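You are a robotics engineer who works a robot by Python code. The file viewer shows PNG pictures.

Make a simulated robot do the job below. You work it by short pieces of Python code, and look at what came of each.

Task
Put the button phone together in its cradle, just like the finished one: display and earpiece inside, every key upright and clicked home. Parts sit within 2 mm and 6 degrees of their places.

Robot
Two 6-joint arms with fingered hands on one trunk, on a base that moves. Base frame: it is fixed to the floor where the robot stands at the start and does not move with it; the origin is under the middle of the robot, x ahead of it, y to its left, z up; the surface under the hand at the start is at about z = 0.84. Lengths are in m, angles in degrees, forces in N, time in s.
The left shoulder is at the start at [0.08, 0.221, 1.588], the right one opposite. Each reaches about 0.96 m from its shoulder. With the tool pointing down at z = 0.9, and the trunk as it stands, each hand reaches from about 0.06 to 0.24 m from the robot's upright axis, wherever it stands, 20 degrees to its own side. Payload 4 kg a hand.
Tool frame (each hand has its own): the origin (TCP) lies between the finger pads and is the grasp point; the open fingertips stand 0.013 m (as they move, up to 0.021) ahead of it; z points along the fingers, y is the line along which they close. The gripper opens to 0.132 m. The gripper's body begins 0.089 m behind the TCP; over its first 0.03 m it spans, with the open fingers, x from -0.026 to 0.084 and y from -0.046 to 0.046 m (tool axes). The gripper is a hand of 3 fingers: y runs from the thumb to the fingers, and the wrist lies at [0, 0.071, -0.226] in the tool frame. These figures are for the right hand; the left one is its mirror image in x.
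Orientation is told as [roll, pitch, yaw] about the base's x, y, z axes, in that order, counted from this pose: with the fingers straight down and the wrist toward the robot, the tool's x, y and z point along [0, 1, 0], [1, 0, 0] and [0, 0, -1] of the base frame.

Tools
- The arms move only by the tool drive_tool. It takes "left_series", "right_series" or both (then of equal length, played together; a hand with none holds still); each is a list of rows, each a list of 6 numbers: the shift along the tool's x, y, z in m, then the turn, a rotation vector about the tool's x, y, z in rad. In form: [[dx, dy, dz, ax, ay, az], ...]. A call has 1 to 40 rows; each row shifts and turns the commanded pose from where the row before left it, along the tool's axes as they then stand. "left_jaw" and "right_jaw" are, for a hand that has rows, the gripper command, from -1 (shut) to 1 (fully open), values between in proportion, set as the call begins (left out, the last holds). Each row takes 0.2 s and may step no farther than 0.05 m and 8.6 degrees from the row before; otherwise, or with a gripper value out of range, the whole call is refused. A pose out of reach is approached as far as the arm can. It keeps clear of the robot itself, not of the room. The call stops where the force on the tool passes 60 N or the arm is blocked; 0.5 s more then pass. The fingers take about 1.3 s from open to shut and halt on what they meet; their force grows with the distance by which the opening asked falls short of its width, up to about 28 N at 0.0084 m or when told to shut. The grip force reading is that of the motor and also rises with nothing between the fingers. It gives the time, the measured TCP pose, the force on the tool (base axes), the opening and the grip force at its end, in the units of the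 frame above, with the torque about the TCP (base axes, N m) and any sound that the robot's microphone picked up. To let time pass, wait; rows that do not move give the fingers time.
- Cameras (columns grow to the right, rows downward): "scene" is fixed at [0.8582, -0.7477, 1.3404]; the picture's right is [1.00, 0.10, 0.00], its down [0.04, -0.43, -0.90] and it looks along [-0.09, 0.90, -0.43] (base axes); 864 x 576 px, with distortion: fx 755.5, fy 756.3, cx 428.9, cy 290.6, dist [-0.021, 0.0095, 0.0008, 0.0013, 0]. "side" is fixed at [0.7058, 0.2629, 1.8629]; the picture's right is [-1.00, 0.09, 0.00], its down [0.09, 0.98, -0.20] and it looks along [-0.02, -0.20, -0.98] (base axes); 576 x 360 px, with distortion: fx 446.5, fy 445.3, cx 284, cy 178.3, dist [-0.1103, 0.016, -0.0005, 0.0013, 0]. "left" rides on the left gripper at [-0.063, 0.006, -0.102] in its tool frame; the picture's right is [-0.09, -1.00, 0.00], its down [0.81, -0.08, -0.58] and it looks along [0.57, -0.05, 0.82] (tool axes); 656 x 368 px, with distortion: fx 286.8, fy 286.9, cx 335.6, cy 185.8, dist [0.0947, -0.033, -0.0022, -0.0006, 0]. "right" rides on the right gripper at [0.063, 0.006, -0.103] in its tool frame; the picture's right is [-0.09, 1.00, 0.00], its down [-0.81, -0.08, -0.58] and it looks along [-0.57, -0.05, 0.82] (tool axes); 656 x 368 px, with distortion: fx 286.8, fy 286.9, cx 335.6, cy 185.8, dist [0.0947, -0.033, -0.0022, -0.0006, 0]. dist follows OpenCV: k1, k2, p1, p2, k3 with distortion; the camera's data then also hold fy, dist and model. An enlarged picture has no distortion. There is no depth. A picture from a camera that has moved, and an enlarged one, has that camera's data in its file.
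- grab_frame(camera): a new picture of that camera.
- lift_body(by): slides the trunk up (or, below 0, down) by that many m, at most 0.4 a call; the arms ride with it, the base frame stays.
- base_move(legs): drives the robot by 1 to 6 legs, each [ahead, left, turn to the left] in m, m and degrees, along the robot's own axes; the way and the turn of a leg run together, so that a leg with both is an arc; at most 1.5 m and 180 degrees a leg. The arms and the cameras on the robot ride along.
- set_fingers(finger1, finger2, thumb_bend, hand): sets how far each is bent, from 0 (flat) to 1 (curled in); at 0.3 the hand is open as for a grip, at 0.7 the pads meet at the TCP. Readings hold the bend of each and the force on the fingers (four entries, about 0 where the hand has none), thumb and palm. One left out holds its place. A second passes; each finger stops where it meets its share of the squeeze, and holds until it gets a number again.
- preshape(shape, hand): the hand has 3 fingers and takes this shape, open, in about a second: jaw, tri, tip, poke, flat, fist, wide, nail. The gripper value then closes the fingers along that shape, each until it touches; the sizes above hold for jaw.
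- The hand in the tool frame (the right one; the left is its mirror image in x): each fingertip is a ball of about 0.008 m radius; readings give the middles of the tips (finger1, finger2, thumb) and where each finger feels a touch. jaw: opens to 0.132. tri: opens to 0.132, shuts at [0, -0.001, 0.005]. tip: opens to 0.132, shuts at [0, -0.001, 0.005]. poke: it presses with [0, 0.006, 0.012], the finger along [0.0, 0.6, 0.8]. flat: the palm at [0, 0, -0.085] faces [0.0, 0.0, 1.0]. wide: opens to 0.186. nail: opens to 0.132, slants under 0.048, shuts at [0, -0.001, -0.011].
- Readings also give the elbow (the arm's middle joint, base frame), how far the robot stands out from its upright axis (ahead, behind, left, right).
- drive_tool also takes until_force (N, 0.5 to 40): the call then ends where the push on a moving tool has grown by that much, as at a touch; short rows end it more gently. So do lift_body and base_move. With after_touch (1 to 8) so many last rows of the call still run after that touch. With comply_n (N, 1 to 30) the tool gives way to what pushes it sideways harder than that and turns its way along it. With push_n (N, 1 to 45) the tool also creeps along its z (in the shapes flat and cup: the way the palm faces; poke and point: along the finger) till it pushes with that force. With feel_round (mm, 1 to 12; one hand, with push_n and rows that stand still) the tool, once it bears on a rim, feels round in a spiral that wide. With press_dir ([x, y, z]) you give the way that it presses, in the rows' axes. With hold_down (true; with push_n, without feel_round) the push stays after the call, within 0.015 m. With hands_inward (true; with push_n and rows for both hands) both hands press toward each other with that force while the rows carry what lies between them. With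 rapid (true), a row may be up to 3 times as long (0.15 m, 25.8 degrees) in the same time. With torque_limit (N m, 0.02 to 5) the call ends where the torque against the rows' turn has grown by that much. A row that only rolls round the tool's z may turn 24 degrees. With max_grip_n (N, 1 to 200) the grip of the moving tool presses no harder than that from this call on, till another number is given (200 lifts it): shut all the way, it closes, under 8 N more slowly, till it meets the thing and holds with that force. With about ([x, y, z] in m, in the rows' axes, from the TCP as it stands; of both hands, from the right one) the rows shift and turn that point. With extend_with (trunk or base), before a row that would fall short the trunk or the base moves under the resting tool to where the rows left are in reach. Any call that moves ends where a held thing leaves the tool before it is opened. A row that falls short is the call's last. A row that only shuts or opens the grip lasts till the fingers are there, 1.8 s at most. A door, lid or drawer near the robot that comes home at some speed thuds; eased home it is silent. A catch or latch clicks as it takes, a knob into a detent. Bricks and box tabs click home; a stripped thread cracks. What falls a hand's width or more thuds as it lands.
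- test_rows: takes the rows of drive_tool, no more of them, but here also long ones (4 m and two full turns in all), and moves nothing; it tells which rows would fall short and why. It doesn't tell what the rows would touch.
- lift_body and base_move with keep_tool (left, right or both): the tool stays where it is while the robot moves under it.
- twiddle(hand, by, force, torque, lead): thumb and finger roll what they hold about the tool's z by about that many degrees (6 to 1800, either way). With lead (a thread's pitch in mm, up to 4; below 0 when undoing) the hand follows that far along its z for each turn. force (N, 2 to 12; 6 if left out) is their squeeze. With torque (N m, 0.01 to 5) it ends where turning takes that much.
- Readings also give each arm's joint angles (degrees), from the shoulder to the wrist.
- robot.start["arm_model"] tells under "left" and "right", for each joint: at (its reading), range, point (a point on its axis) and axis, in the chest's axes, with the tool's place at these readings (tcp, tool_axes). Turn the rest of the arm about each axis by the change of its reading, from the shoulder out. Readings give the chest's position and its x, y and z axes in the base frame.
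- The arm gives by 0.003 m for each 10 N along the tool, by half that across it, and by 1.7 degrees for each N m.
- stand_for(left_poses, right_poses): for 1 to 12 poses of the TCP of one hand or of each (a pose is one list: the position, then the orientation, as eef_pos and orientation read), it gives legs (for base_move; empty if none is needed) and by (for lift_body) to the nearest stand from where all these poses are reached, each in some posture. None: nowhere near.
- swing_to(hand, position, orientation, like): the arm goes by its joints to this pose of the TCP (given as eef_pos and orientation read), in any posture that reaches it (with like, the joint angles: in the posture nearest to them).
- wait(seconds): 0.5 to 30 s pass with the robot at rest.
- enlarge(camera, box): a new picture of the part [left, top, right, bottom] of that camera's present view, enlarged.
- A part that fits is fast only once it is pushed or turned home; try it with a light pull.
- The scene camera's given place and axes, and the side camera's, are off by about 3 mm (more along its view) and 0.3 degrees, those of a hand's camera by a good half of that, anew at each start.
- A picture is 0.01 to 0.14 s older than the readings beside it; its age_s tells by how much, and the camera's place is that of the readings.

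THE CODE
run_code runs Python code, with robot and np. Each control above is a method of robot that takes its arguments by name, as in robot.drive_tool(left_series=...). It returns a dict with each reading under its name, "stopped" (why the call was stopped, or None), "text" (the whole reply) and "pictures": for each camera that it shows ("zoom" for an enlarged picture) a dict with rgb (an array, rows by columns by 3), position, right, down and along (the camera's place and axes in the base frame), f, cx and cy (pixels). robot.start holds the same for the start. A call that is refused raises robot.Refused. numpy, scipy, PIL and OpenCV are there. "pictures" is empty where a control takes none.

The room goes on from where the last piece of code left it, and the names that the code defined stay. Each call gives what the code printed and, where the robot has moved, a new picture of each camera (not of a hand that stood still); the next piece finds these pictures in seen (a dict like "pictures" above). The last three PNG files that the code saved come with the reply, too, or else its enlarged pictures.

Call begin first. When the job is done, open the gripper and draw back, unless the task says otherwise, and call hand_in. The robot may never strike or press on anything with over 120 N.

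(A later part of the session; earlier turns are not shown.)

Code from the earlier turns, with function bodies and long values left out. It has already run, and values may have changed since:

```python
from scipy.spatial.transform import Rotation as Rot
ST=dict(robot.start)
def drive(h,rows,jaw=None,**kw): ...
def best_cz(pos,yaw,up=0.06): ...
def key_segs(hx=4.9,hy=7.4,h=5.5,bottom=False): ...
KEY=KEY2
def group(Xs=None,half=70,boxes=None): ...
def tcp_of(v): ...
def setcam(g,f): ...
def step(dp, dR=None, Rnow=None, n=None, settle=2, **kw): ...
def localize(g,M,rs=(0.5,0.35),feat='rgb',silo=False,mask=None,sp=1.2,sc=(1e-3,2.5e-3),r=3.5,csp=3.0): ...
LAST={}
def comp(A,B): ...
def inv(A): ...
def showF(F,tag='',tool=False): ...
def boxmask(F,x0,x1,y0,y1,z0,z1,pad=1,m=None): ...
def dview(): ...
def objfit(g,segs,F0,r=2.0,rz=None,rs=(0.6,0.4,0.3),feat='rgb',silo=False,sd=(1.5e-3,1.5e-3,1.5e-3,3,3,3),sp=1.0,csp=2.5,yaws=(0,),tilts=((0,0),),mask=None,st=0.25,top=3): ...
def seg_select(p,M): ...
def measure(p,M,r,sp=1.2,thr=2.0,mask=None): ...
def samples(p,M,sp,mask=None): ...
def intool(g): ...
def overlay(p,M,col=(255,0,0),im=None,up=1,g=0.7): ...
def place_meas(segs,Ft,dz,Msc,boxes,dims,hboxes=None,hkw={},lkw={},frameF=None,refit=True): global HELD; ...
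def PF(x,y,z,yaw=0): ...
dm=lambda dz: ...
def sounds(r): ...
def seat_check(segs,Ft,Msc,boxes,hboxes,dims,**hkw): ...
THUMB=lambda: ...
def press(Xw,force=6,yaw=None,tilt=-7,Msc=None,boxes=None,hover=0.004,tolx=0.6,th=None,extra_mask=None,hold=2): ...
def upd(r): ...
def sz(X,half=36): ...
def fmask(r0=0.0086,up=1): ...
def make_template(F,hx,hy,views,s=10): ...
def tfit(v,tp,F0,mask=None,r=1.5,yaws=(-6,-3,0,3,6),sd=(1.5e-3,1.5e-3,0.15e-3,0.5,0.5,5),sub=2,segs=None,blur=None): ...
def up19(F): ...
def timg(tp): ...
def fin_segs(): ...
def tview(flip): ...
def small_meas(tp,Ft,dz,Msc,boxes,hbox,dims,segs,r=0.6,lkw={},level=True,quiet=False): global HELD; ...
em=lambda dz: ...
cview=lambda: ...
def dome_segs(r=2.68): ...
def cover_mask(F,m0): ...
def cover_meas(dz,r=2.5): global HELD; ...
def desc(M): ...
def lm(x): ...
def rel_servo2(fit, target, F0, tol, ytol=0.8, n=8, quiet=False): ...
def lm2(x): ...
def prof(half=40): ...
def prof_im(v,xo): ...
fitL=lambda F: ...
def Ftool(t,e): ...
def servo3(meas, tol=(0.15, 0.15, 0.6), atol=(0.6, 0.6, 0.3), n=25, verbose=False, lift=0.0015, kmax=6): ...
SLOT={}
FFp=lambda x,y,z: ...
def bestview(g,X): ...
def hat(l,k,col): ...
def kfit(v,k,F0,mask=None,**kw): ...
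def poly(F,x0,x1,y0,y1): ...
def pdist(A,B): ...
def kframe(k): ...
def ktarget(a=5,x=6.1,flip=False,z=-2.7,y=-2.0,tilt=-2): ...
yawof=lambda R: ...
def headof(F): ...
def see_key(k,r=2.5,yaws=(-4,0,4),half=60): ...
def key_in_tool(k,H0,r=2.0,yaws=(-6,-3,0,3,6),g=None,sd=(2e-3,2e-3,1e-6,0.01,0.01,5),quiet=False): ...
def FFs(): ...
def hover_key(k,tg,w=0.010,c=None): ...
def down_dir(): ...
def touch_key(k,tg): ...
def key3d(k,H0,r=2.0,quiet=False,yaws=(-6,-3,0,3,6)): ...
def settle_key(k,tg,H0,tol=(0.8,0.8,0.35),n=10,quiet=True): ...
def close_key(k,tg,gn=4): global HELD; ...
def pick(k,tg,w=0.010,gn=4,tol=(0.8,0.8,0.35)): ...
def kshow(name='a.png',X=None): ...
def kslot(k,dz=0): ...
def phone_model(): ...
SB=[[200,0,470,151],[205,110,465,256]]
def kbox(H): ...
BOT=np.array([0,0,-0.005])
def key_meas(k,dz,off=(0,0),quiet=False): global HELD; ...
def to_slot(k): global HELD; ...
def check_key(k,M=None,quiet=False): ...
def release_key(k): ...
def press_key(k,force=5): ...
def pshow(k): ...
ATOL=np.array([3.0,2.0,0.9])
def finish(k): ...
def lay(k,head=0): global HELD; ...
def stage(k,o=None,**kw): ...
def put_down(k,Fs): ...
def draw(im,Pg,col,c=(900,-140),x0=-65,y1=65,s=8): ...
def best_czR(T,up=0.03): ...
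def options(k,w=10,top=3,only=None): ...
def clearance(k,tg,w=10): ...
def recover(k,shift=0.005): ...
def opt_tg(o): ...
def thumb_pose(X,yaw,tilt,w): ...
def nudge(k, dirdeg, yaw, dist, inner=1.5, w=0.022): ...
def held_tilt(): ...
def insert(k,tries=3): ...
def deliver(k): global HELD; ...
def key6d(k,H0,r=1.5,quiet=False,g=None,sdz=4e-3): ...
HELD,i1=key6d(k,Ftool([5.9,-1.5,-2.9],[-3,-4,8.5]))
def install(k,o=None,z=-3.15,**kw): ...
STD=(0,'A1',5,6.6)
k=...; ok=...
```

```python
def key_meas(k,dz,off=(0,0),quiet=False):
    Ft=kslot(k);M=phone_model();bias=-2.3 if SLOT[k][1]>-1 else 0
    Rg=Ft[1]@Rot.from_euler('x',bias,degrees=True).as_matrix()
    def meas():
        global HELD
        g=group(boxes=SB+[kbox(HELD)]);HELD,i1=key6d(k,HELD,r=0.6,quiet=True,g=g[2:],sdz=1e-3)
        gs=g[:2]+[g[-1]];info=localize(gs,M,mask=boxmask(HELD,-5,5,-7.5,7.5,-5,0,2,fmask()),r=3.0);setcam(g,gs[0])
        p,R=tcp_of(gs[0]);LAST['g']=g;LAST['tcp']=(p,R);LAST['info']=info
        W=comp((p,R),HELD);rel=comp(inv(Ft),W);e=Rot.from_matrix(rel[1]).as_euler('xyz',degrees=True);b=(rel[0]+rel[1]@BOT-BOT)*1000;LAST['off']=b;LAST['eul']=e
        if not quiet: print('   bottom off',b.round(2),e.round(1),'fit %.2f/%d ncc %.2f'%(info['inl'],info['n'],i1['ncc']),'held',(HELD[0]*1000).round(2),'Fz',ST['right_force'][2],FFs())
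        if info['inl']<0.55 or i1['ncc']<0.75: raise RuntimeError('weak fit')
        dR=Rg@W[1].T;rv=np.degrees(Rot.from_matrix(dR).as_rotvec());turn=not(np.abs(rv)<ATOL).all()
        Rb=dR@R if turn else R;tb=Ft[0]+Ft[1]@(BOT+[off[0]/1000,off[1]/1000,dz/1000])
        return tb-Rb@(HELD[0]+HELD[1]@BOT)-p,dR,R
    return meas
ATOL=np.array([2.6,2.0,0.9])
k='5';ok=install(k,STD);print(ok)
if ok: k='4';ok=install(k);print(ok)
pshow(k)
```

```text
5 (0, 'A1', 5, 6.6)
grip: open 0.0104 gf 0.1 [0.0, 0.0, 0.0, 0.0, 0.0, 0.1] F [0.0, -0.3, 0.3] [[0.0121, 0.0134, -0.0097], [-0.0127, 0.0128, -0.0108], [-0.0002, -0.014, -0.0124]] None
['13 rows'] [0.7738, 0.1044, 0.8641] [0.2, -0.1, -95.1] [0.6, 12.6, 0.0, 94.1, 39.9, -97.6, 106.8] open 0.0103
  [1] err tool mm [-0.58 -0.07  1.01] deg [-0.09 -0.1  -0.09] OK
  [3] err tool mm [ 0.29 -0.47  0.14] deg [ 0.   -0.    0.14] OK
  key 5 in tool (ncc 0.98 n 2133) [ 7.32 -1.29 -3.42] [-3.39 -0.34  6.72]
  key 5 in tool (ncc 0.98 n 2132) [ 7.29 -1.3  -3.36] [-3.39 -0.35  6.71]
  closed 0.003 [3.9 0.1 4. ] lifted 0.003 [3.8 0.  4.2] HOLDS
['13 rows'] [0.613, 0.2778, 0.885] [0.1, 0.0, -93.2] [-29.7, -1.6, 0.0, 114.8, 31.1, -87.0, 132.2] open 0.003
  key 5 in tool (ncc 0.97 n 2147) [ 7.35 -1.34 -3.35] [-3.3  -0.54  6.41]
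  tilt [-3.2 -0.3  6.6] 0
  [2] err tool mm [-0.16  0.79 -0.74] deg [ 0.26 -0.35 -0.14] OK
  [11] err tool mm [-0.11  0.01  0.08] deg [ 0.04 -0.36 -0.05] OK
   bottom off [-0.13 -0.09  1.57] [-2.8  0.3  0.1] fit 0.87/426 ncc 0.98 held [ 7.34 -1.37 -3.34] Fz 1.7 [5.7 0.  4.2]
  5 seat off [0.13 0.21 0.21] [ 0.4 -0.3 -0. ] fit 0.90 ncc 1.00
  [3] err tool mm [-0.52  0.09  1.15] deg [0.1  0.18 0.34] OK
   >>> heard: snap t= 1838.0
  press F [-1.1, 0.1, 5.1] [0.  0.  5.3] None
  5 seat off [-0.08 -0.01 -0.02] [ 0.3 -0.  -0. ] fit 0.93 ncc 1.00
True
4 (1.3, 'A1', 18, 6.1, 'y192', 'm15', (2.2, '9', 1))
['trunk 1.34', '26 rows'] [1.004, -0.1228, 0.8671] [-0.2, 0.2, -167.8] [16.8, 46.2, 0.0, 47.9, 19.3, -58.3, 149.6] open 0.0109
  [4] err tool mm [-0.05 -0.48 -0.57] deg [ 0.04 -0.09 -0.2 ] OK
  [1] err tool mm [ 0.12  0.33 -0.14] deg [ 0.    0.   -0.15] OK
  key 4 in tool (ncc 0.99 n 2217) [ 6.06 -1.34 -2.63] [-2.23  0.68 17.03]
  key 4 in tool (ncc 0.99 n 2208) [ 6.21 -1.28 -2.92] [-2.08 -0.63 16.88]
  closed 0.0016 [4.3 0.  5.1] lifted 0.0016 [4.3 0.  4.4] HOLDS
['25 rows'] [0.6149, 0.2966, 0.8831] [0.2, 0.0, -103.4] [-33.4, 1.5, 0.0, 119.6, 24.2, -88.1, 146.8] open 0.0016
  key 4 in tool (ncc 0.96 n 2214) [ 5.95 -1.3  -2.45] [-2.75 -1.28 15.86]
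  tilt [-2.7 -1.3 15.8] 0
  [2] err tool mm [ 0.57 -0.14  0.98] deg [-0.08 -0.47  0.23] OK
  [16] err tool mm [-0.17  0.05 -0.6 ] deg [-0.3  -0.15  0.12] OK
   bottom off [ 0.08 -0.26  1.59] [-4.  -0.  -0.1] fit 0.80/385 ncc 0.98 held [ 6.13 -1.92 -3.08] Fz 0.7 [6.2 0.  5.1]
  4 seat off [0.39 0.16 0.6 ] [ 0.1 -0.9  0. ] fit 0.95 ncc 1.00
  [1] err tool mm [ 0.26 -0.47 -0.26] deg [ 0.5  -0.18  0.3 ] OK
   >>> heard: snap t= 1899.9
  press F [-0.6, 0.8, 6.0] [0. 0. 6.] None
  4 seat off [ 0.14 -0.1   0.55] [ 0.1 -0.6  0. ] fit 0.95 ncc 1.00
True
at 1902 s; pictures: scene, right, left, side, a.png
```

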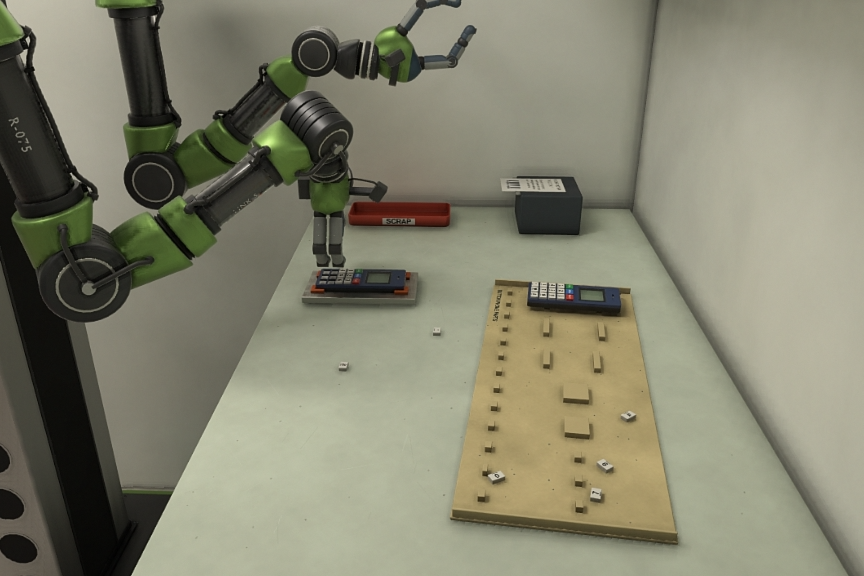

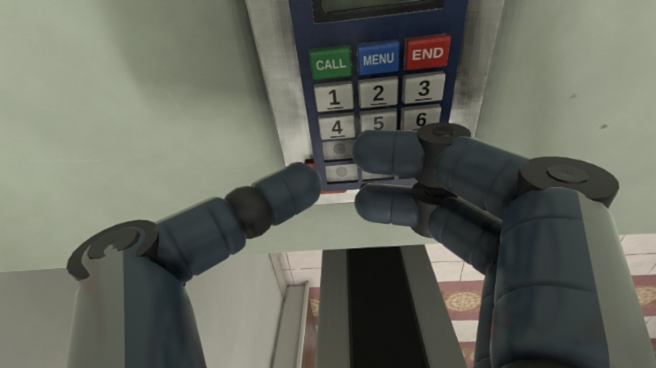

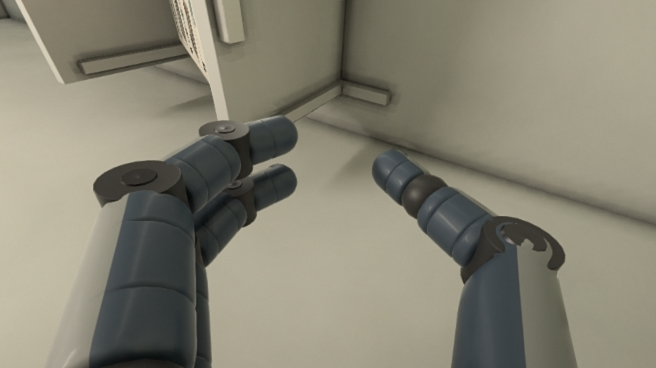

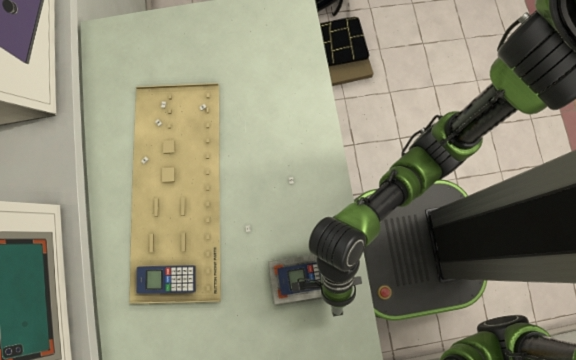

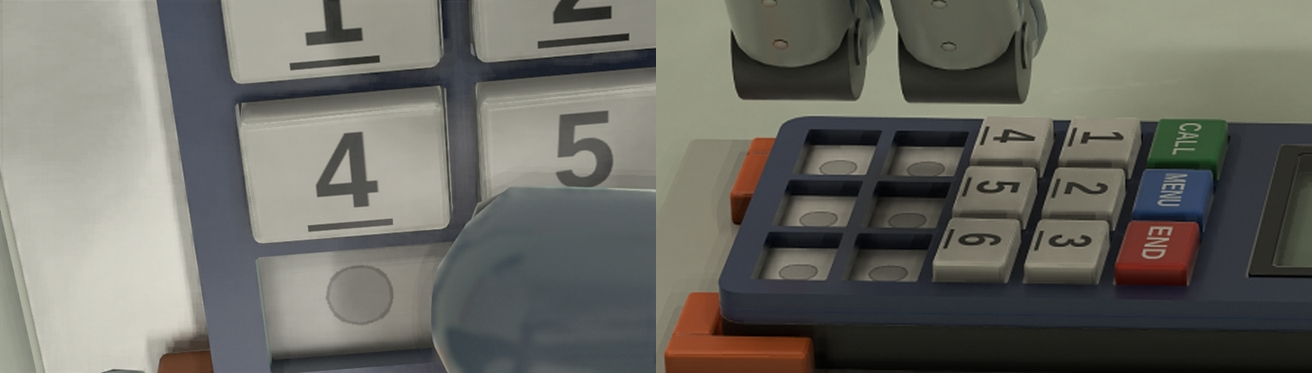

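```python
_best_cz=best_cz
def best_cz(pos,yaw,up=0.06):
    c,m=_best_cz(pos,yaw,up)
    if pos[0]<0.7 and c<1.40: c=1.40
    return c,m
print(ST['right_elbow'])
k='9';ok=install(k);print(ok)
if ok: k='8';ok=install(k,STD);print(ok)
pshow(k)
```

```text
[0.3528, 0.0421, 0.9638]
9 (1.6, 'A1', 11, 7.2, 'y116', 'm16', (3.0, 'post', 0))
grip: open 0.0102 gf 0.1 [0.0, 0.0, 0.0, 0.0, 0.0, 0.1] F [0.2, 0.0, 0.3] [[0.0121, 0.0127, -0.0101], [-0.012, 0.0129, -0.0106], [-0.0004, -0.0144, -0.0121]] None
['trunk 1.54', '34 rows', 'trunk 1.34', '8 rows'] [0.9824, -0.1081, 0.8678] [-0.7, -0.3, 116.4] [8.7, 45.8, 0.0, 48.8, -34.3, -73.7, -117.6] open 0.0101
  [5] err tool mm [ 0.15  0.01 -1.07] deg [ 0.18 -0.25  0.05] OK
  [1] err tool mm [ 0.31  0.03 -0.09] deg [ 0.   -0.   -0.02] OK
  key 9 in tool (ncc 0.99 n 2277) [ 6.99 -1.1  -3.06] [-2.09  0.32  3.99]
  key 9 in tool (ncc 0.99 n 2273) [ 7.03 -1.07 -3.13] [-2.01 -0.08  4.02]
  closed 0.002 [3.8 0.1 4.3] lifted 0.002 [3.9 0.1 4. ] HOLDS
['9 rows', 'trunk 1.58', '33 rows', 'trunk 1.40', '2 rows'] [0.6029, 0.259, 0.8802] [0.0, 0.0, -90.5] [-27.7, -4.6, 0.0, 115.0, 33.1, -87.0, 127.0] open 0.002
  key 9 in tool (ncc 0.95 n 2252) [ 7.39 -0.93 -3.63] [-2.27 -0.38  3.88]
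  tilt [-2.3  0.   4.3] 0
  [2] err tool mm [ 0.28 -0.17  0.83] deg [ 0.5  -0.05 -0.23] OK
  [23] err tool mm [-0.05 -0.08 -0.56] deg [-0.25 -0.63 -0.03] OK
   bottom off [0.13 0.04 2.54] [0.2 2.3 0.1] fit 0.89/438 ncc 0.99 held [ 7.4  -0.63 -3.09] Fz 0.9 [3.9 0.  3.7]
   bottom off [0.14 0.02 2.55] [0.2 2.2 0.1] fit 0.90/438 ncc 0.99 held [ 7.41 -0.63 -3.09] Fz 1.3 [4.  0.  3.8]
  [1] err tool mm [ 0.04 -0.07  0.  ] deg [ 0.12 -0.43 -0.16] OK
   bottom off [-1.06  0.22  2.87] [-0.4  3.1  0.3] fit 0.90/454 ncc 0.99 held [ 7.36 -0.63 -2.98] Fz 1.4 [4.1 0.  3.9]
   bottom off [-1.05  0.22  2.86] [-0.4  3.1  0.3] fit 0.91/454 ncc 0.99 held [ 7.37 -0.63 -2.98] Fz 2.2 [4.1 0.  4. ]
  [29] err tool mm [-0.24 -0.03 -0.42] deg [ 1.81 -0.11 -0.22] 
insert failed
False
at 2023 s; pictures: scene, right, left, side, a.png
```

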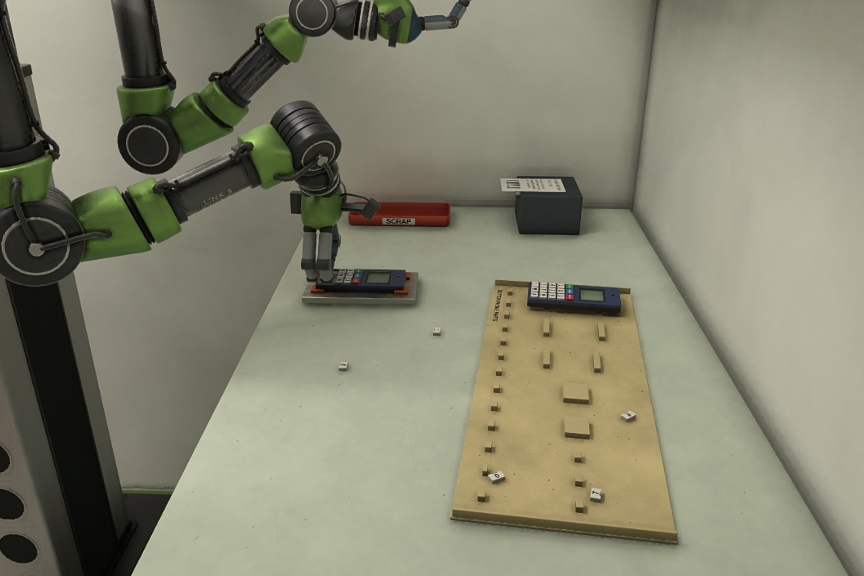

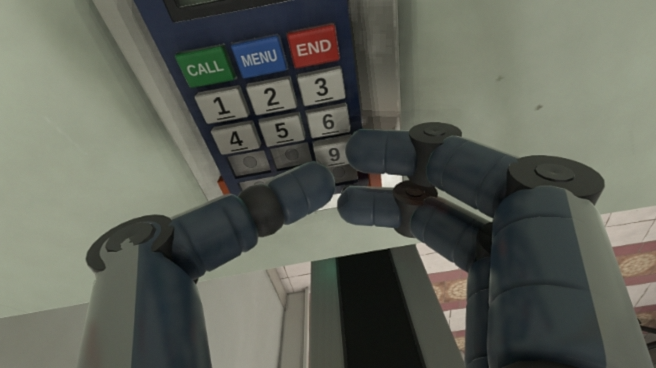

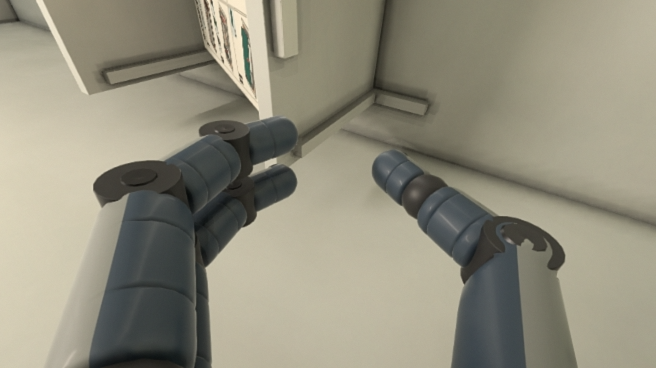

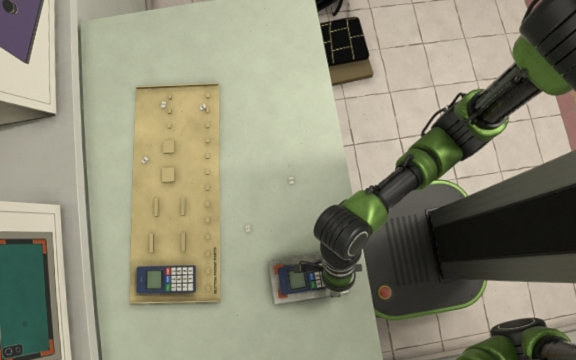

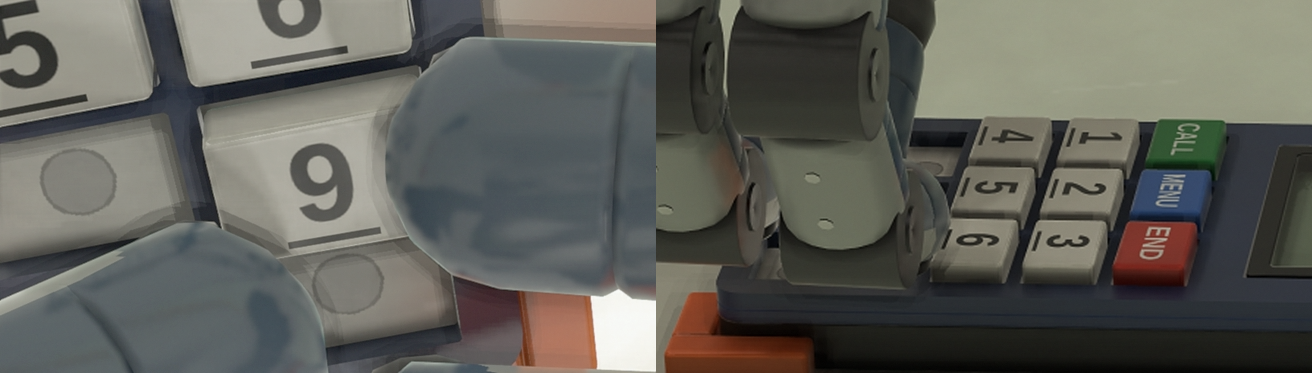

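```python
def insert(k,tries=4,off=(0,0)):
    off=np.array(off,float)
    for t in range(tries):
        mq=key_meas(k,3.3,tuple(off),quiet=True);m=key_meas(k,3.3)
        if not servo3(mq,tol=(0.22,0.22,0.7),atol=ATOL,n=40,lift=0.0012): return False
        e0=LAST['eul'].copy()
        r=drive('right',[[0]*6]*5,push_n=1.2,press_dir=down_dir());m()
        if LAST['off'][2]<1.9: return True
        r=drive('right',[[0]*6]*3,push_n=1.2,press_dir=down_dir());m()
        if LAST['off'][2]<2.0 or (LAST['off'][2]<2.3 and np.abs(LAST['off'][:2]-off).max()<0.25): return True
        de=LAST['eul'][1]-e0[1]
        if abs(de)>1.0 and abs(LAST['off'][0]-off[0])<0.3: off[0]=np.clip(off[0]+0.2*np.sign(de),-0.5,0.5);print('   new aim',off)
        step([0,0,0.0015],n=2)
    return False
ok=insert('9',off=(0.25,0)) and finish('9');print(ok);pshow('9')
```

```text
[0] err tool mm [ 0.   -0.05 -0.43] deg [ 1.81 -0.11 -0.2 ] OK
   bottom off [0.42 0.18 1.86] [-7.8 -0.9 -0. ] fit 0.86/410 ncc 0.98 held [ 7.4  -1.4  -3.58] Fz 2.1 [4.9 0.  4.1]
  9 seat off [0.2  0.28 0.61] [-0.1 -0.6 -0. ] fit 0.96 ncc 0.99
  [1] err tool mm [0.58 0.41 0.54] deg [-0.15 -0.06 -0.1 ] OK
   >>> heard: snap t= 2033.1
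  press F [-0.4, -0.3, 5.2] [0.  0.  5.3] None
  9 seat off [ 0.25 -0.01  0.64] [-0.1 -0.6 -0. ] fit 0.96 ncc 0.99
True
at 2037 s; pictures: scene, right, side, a.png
```

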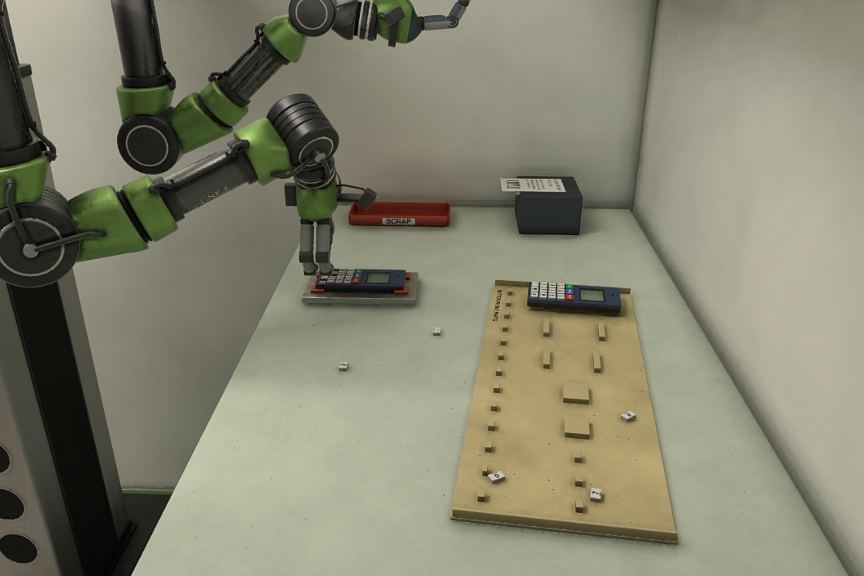

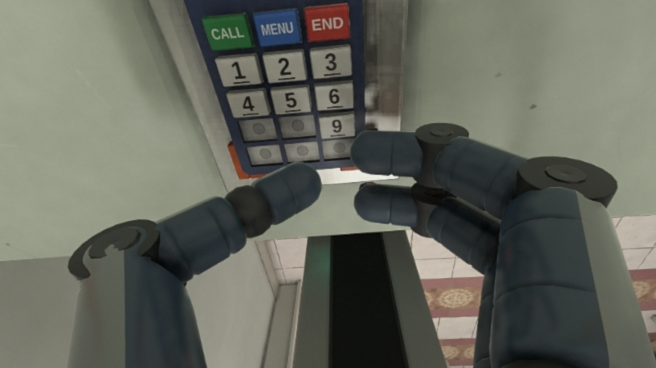

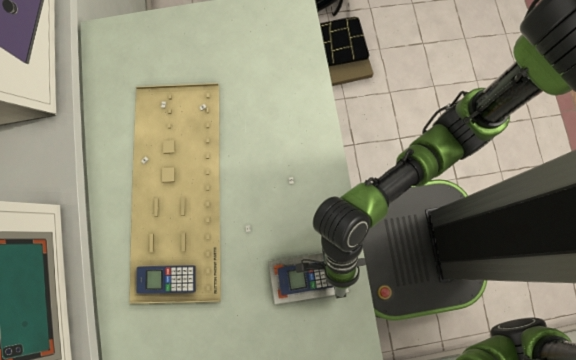

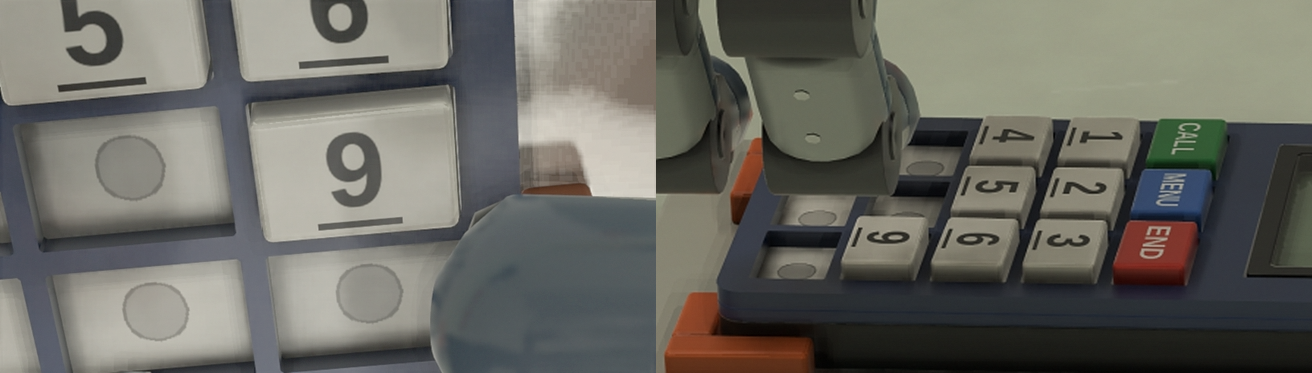

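```python
k='8';ok=install(k,STD);print(ok)
if ok: k='7';ok=install(k);print(ok)
pshow(k)
```

```text
8 (0, 'A1', 5, 6.6)
['trunk 1.43', '12 rows'] [0.6591, 0.0557, 0.8637] [0.0, 0.5, -94.9] [8.3, -5.3, 0.0, 107.8, 41.2, -99.2, 98.3] open 0.0111
  [2] err tool mm [-0.24 -0.22  1.47] deg [ 0.08 -0.1   0.36] OK
  [2] err tool mm [ 0.18 -0.1   0.16] deg [ 0.   -0.01  0.44] OK
  key 8 in tool (ncc 0.98 n 2217) [ 7.27 -0.61 -3.05] [-2.08  0.02  6.99]
  key 8 in tool (ncc 0.98 n 2345) [ 7.32 -1.17 -2.84] [-4.29 -0.28  6.91]
  closed 0.0013 [3.9 0.  4.2] lifted 0.0005 [4.  0.  4.1] HOLDS
['13 rows'] [0.6024, 0.2773, 0.8835] [0.2, 0.1, -93.4] [-30.6, -4.4, 0.0, 110.4, 31.1, -80.2, 129.2] open 0.0004
  key 8 in tool (ncc 0.97 n 2394) [ 7.53 -1.38 -3.03] [-5.34 -0.73  6.69]
  tilt [-5.5 -0.5  6.9] 0
  [2] err tool mm [ 0.22  0.68 -0.58] deg [-2.31 -0.18 -0.18] OK
  [24] err tool mm [-0.19 -0.18 -0.1 ] deg [ 2.22 -0.47 -0.11] OK
   bottom off [-0.07  0.18  2.07] [-4.5  0.6  0.1] fit 0.90/421 ncc 0.98 held [ 7.36 -1.07 -2.49] Fz 0.2 [4.1 0.1 4. ]
   bottom off [-0.08 -0.31  0.77] [-6.   0.1  0.1] fit 0.90/414 ncc 0.98 held [ 7.37 -1.28 -2.63] Fz 2.1 [5.2 0.1 4.4]
  8 seat off [0.03 0.24 0.28] [ 0.3 -0.5 -0. ] fit 0.90 ncc 1.00
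  [1] err tool mm [ 0.56  0.64 -0.97] deg [0.17 0.01 0.02] OK
   >>> heard: snap t= 2094.9
  press F [-0.4, 0.6, 6.9] [0.  0.  6.6] None
  8 seat off [ 0.1  -0.05  0.28] [ 0.4 -0.4 -0. ] fit 0.94 ncc 1.00
True
7 (2.5, 'A1', 5, 6.1, 'y73', 'm10', (4.1, 'post', 0))
['trunk 1.58', '38 rows', 'trunk 1.22', '8 rows'] [0.9658, -0.1575, 0.8666] [0.2, 0.2, 74.1] [11.9, 58.6, 0.0, 43.4, -41.4, -104.0, -92.2] open 0.0112
  [1] err tool mm [ 0.61 -0.48  0.72] deg [ 0.09 -0.09 -0.03] OK
  [2] err tool mm [ 0.02  0.51 -0.02] deg [-0.  -0.  -0.1] OK
  key 7 in tool (ncc 0.99 n 2303) [ 6.92 -0.83 -3.17] [-1.76 -0.71 12.27]
  key 7 in tool (ncc 0.99 n 2270) [ 6.85 -0.65 -3.08] [-1.12 -1.64 12.23]
  closed 0.0026 [3.9 0.1 4.1] lifted 0.0027 [3.8 0.  3.8] HOLDS
['6 rows', 'trunk 1.54', '34 rows', 'trunk 1.40', '4 rows'] [0.6, 0.2968, 0.8846] [-0.3, -0.4, -98.8] [-34.1, -2.4, 0.0, 113.5, 26.5, -81.2, 139.6] open 0.0017
  key 7 in tool (ncc 0.95 n 2345) [ 7.1  -0.93 -3.15] [-5.24 -3.2  10.18]
  tilt [-5.2 -3.2 10. ] 0
  [2] err tool mm [-0.16 -0.65  0.11] deg [ 1.57 -0.28  0.16] OK
  [1] err tool mm [ 0.08  0.13 -0.4 ] deg [ 1.87 -0.25  0.18] OK
   bottom off [-0.08 -0.13  1.28] [-7.5 -0.3  0.2] fit 0.89/380 ncc 0.98 held [ 6.96 -1.18 -2.86] Fz 0.5 [3.8 0.  3.8]
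  7 seat off [-0.14  0.14  0.29] [ 0.1 -0.4 -0.2] fit 0.92 ncc 1.00
  [1] err tool mm [ 0.46 -0.4  -0.04] deg [ 0.04  0.08 -0.19] OK
   >>> heard: snap t= 2161.0
  press F [0.1, -0.8, 7.0] [0.  0.1 7. ] None
  7 seat off [-0.06 -0.08  0.  ] [ 0.   0.  -0.1] fit 0.89 ncc 1.00
True
at 2165 s; pictures: scene, right, side, a.png
```

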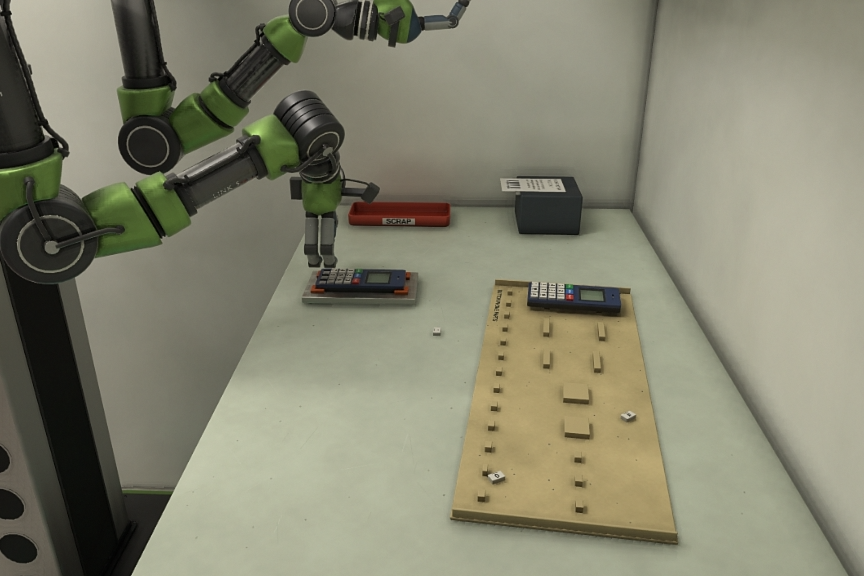

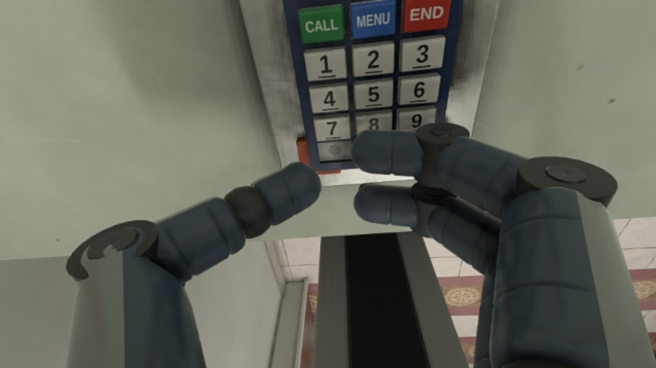

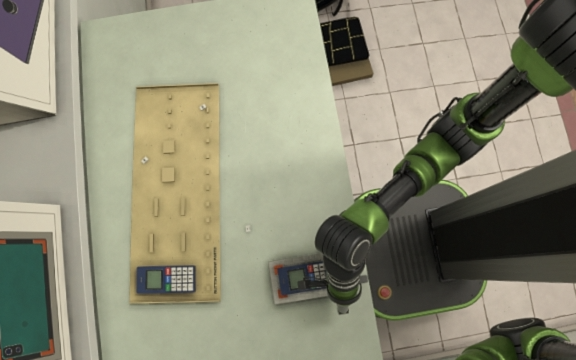

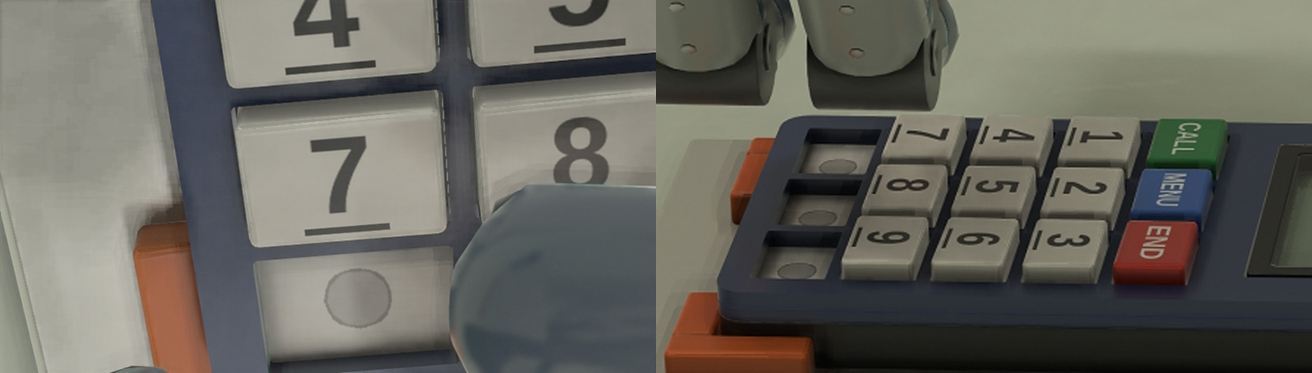

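```python
ok=nudge('0',31.9,121.9,0.032)
if ok:
    see_key('0',r=4,yaws=range(-20,21,5));print(KEY['0'],options('0',only=[(False,1)]))
    k='#';ok=install(k,STD);print(ok);pshow(k)
```

```text
grip: open 0.0221 gf 0.0 [0.0, 0.0, 0.0, 0.0, 0.0, 0.1] F [0.3, -0.1, -0.7] [[0.0128, 0.0196, -0.0107], [-0.0124, 0.0187, -0.011], [0.0001, -0.0202, -0.0122]] None
['trunk 1.58', '33 rows', 'trunk 1.40', '5 rows'] [0.8431, -0.1354, 0.8797] [0.1, 0.2, 121.8] [13.3, 19.5, 0.0, 84.5, -29.8, -76.5, -131.6] open 0.0221
  specks 7 ncc -1.00
  specks 7 ncc -1.00
  specks 7 ncc -0.07
  [2] err tool mm [-0.31 -0.08  0.32] deg [-0.43  0.02  0.02] OK
None [0. 0. 0.]
None [0. 0. 0.]
[  0.8935  -0.1265   0.8486 -58.2792] [(2.5, 'A1', 5, 6.1, 'y206', 'm38', (4.0, 'post', 1)), (2.1, 'A1', 0, 6.1, 'y211', 'm41', (2.7, 'post', 1)), (2.1, 'A1', 5, 5.0, 'y206', 'm38', (4.0, 'post', 1))]
# (0, 'A1', 5, 6.6)
grip: open 0.0104 gf 0.0 [0.0, 0.0, 0.1, 0.0, 0.1, 0.0] F [0.1, -0.1, -0.5] [[0.0121, 0.0138, -0.0105], [-0.0117, 0.013, -0.0113], [0.0004, -0.0144, -0.0122]] None
['4 rows', 'trunk 1.54', '37 rows', 'trunk 1.34', '8 rows'] [1.0054, -0.0211, 0.865] [-0.1, -0.3, -143.9] [10.0, 46.7, 0.0, 46.7, 28.6, -64.9, 131.7] open 0.0104
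  [3] err tool mm [-0.63 -0.45  1.48] deg [ 0.03  0.3  -0.37] OK
  [10] err tool mm [-0.01  0.66 -0.03] deg [ 0.01  0.01 -0.44] OK
  key # in tool (ncc 0.97 n 2191) [ 6.41 -1.13 -2.28] [-2.46  0.46  5.94]
  key # in tool (ncc 0.97 n 2139) [ 6.41 -0.82 -2.3 ] [-1.35 -0.84  5.99]
  closed 0.0017 [4.1 0.  4.8] lifted 0.0016 [4.  0.  4.1] HOLDS
['2 rows', 'trunk 1.40', '19 rows'] [0.5907, 0.2589, 0.8859] [0.2, 0.2, -92.4] [-29.0, -6.3, 0.0, 117.9, 31.9, -86.3, 130.1] open 0.0017
  key # in tool (ncc 0.95 n 2171) [ 6.45 -0.99 -2.39] [-2.   -1.52  5.66]
  tilt [-2.7 -1.4  5.8] 0
  [2] err tool mm [ 0.01 -0.36 -0.17] deg [-0.12 -0.33 -0.4 ] OK
  [4] err tool mm [ 0.1  -0.11  0.09] deg [-0.08 -0.35 -0.44] OK
   bottom off [-0.2   0.09  1.85] [0.  0.3 0.4] fit 0.80/437 ncc 0.98 held [ 6.57 -0.79 -2.62] Fz -0.6 [4.4 0.1 4.3]
  # seat off [-0.13 -0.27  0.15] [ 0.  -0.4 -0.1] fit 0.94 ncc 0.99
  [1] err tool mm [ 0.53  0.17 -0.11] deg [-0.51  0.13  0.14] OK
   >>> heard: snap t= 2259.6
  press F [-0.7, -0.3, 5.4] [0.1 0.  5.2] None
  # seat off [0.1  0.   0.25] [ 0.  -0.5  0. ] fit 0.94 ncc 0.99
True
at 2262 s; pictures: scene, right, side, a.png
```

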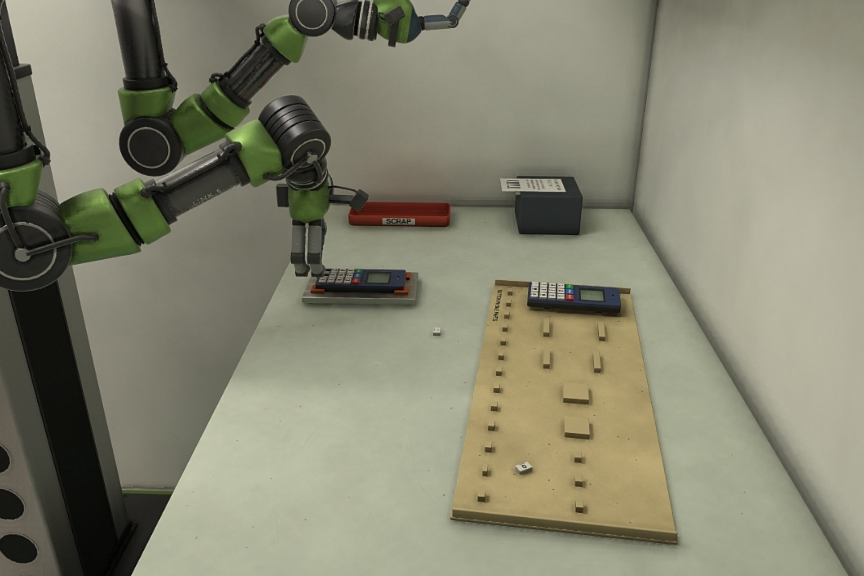

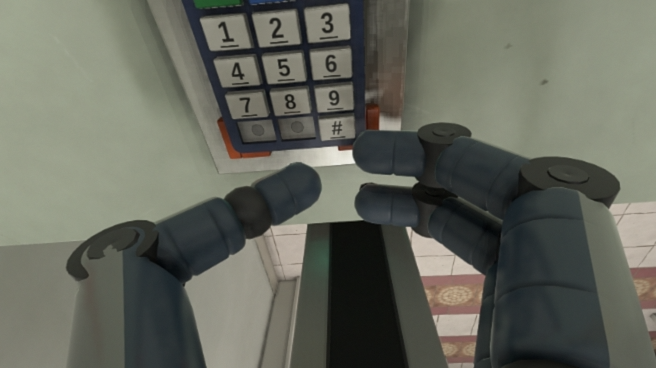

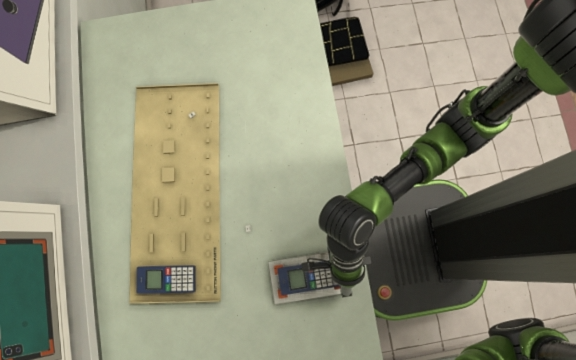

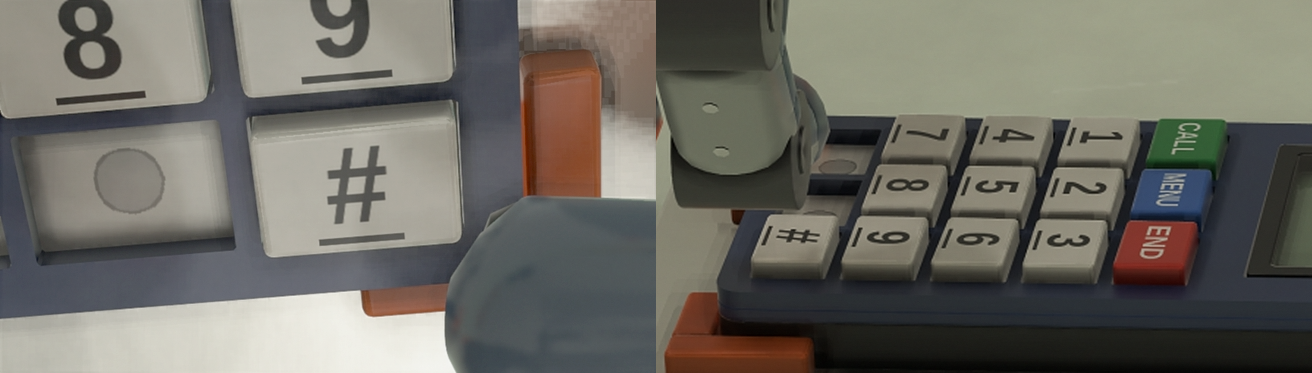

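```python
k='0';ok=install(k,STD);print(ok);pshow(k)
```

```text
0 (0, 'A1', 5, 6.6)
grip: open 0.01 gf 0.1 [0.0, 0.0, 0.1, 0.0, 0.0, 0.0] F [0.1, -0.3, 0.7] [[0.0126, 0.0131, -0.0108], [-0.0118, 0.0121, -0.0107], [0.0, -0.0145, -0.0125]] None
['23 rows'] [0.8885, -0.1223, 0.8684] [0.1, 0.2, -153.0] [21.3, 25.5, 0.0, 74.1, 28.6, -70.8, 132.9] open 0.01
  [3] err tool mm [ 0.61 -0.34 -0.27] deg [ 0.22 -0.29  0.36] OK
  [11] err tool mm [-0.31 -0.79 -0.15] deg [-0.01 -0.01  0.5 ] OK
  key 0 in tool (ncc 0.98 n 2143) [ 6.51 -0.8  -3.13] [-2.07 -0.56  8.13]
  key 0 in tool (ncc 0.98 n 2138) [ 6.49 -0.76 -3.09] [-2.21 -1.91  8.21]
  closed 0.0025 [3.2 0.  3.9] lifted 0.0026 [3.1 0.1 3.2] HOLDS
['22 rows'] [0.5899, 0.2768, 0.8861] [0.1, -0.1, -94.5] [-32.0, -5.1, 0.0, 116.6, 29.5, -83.9, 134.3] open 0.0026
  key 0 in tool (ncc 0.95 n 2159) [ 6.53 -0.89 -3.15] [-2.49 -2.36  7.78]
  tilt [-2.3 -2.5  7.7] 0
  [1] err tool mm [ 0.4   0.81 -0.98] deg [-2.32 -0.01 -0.13] OK
  [9] err tool mm [ 0.05 -0.02 -0.07] deg [-2.12 -0.3  -0.31] OK
   bottom off [-0.22  0.34  1.37] [-0.2  0.2  0.2] fit 0.80/435 ncc 0.98 held [ 6.5  -0.87 -3.1 ] Fz 0.2 [4.1 0.  3.3]
  0 seat off [0.09 0.15 0.48] [ 0.  -0.7 -0.2] fit 0.93 ncc 1.00
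  [0] err tool mm [-0.34  0.47  1.  ] deg [-0.04 -0.01  0.09] OK
   >>> heard: snap t= 2316.3
  press F [2.0, 0.3, 5.4] [0.  0.  5.7] None
  0 seat off [ 0.15 -0.05  0.35] [ 0.1 -0.5  0. ] fit 0.96 ncc 1.00
True
at 2318 s; pictures: scene, right, side, a.png
```

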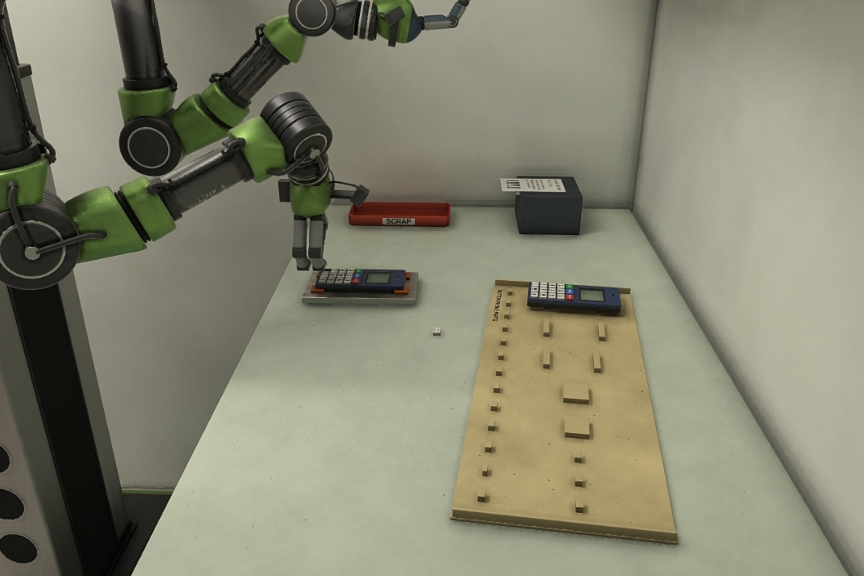

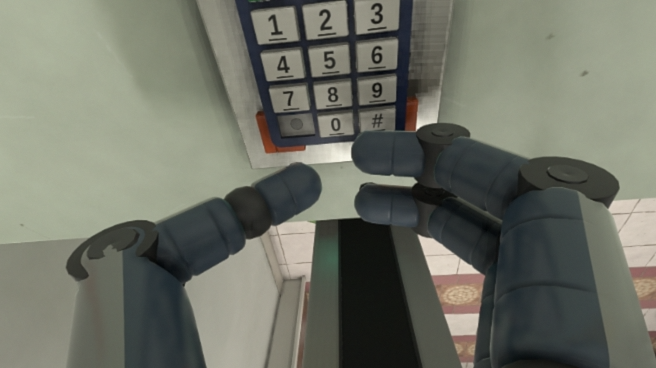

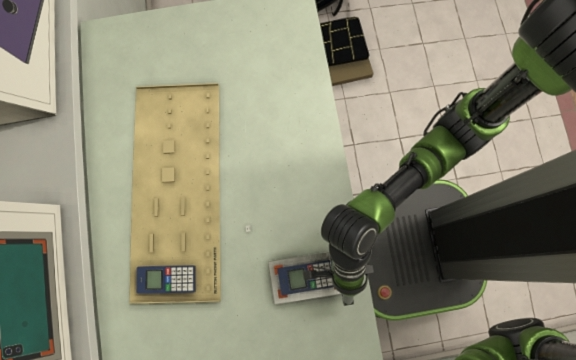

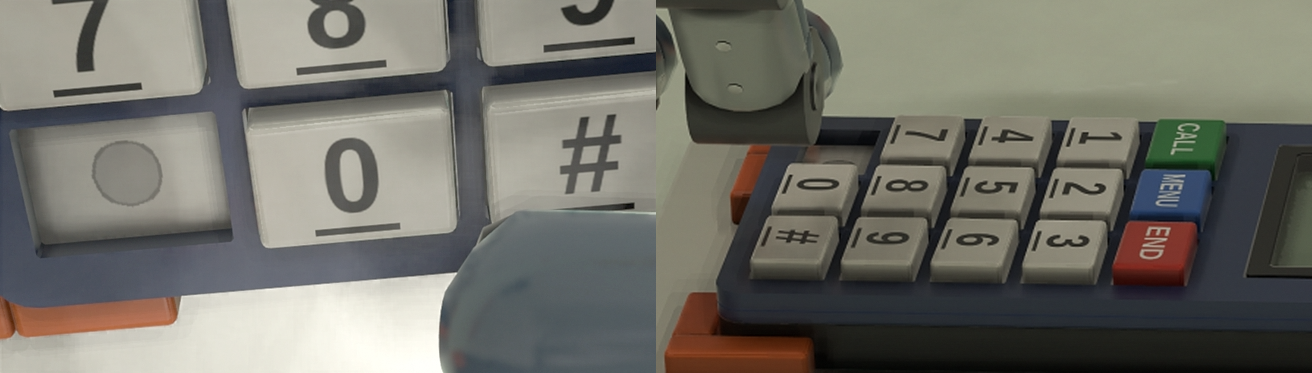

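```python
k='*';ok=pick(k,ktarget(5,6.8,False,z=-3.2,y=-1.7),tol=(0.5,0.8,0.3));print(ok)
gt=LAST['gt']
H4,i4=objfit(gt,key_segs(h=5,bottom=True),HELD,mask=fmask(0.0082),r=0,rs=(0.5,0.3),sd=(2e-3,2e-3,2e-3,10,10,5),sp=0.5);showF(H4,'edges',True);print(i4['inl'],i4['n'],LAST['i1'])
kshow()
```

```text
grip: open 0.0088 gf 0.0 [0.0, 0.0, 0.0, 0.0, 0.1, 0.0] F [-0.2, -1.1, 0.9] [[0.0119, 0.0129, -0.0104], [-0.0118, 0.0127, -0.0096], [0.0002, -0.0144, -0.0113]] None
['12 rows'] [0.7732, 0.1551, 0.8633] [-0.1, -0.1, -94.9] [-5.6, 13.1, 0.0, 91.5, 38.6, -92.4, 110.1] open 0.0088
  [1] err tool mm [ 0.59 -0.02  0.17] deg [ 0.08  0.13 -0.28] OK
  [2] err tool mm [-0.37  0.38  0.29] deg [ 0.    0.   -0.12] OK
  key * in tool (ncc 0.96 n 2198) [ 6.41 -1.08 -2.77] [-2.06 -1.02  5.58]
  key * in tool (ncc 0.94 n 2215) [ 6.72 -0.87 -3.38] [-0.57 -2.88  5.21]
  closed 0.0026 [4.4 0.1 4.9] lifted 0.0025 [4.1 0.  4.3] HOLDS
True
edges [ 5.69 -1.04 -1.71] [ 0.   -3.38  5.03]
0.8055555555555556 72 {'ncc': 0.9417185212888537, 'n': 2215, 'sd': array([0.0003, 0.    , 0.0005, 0.6066, 0.5467, 0.3822])}
at 2330 s; pictures: scene, right, side, a.png
```

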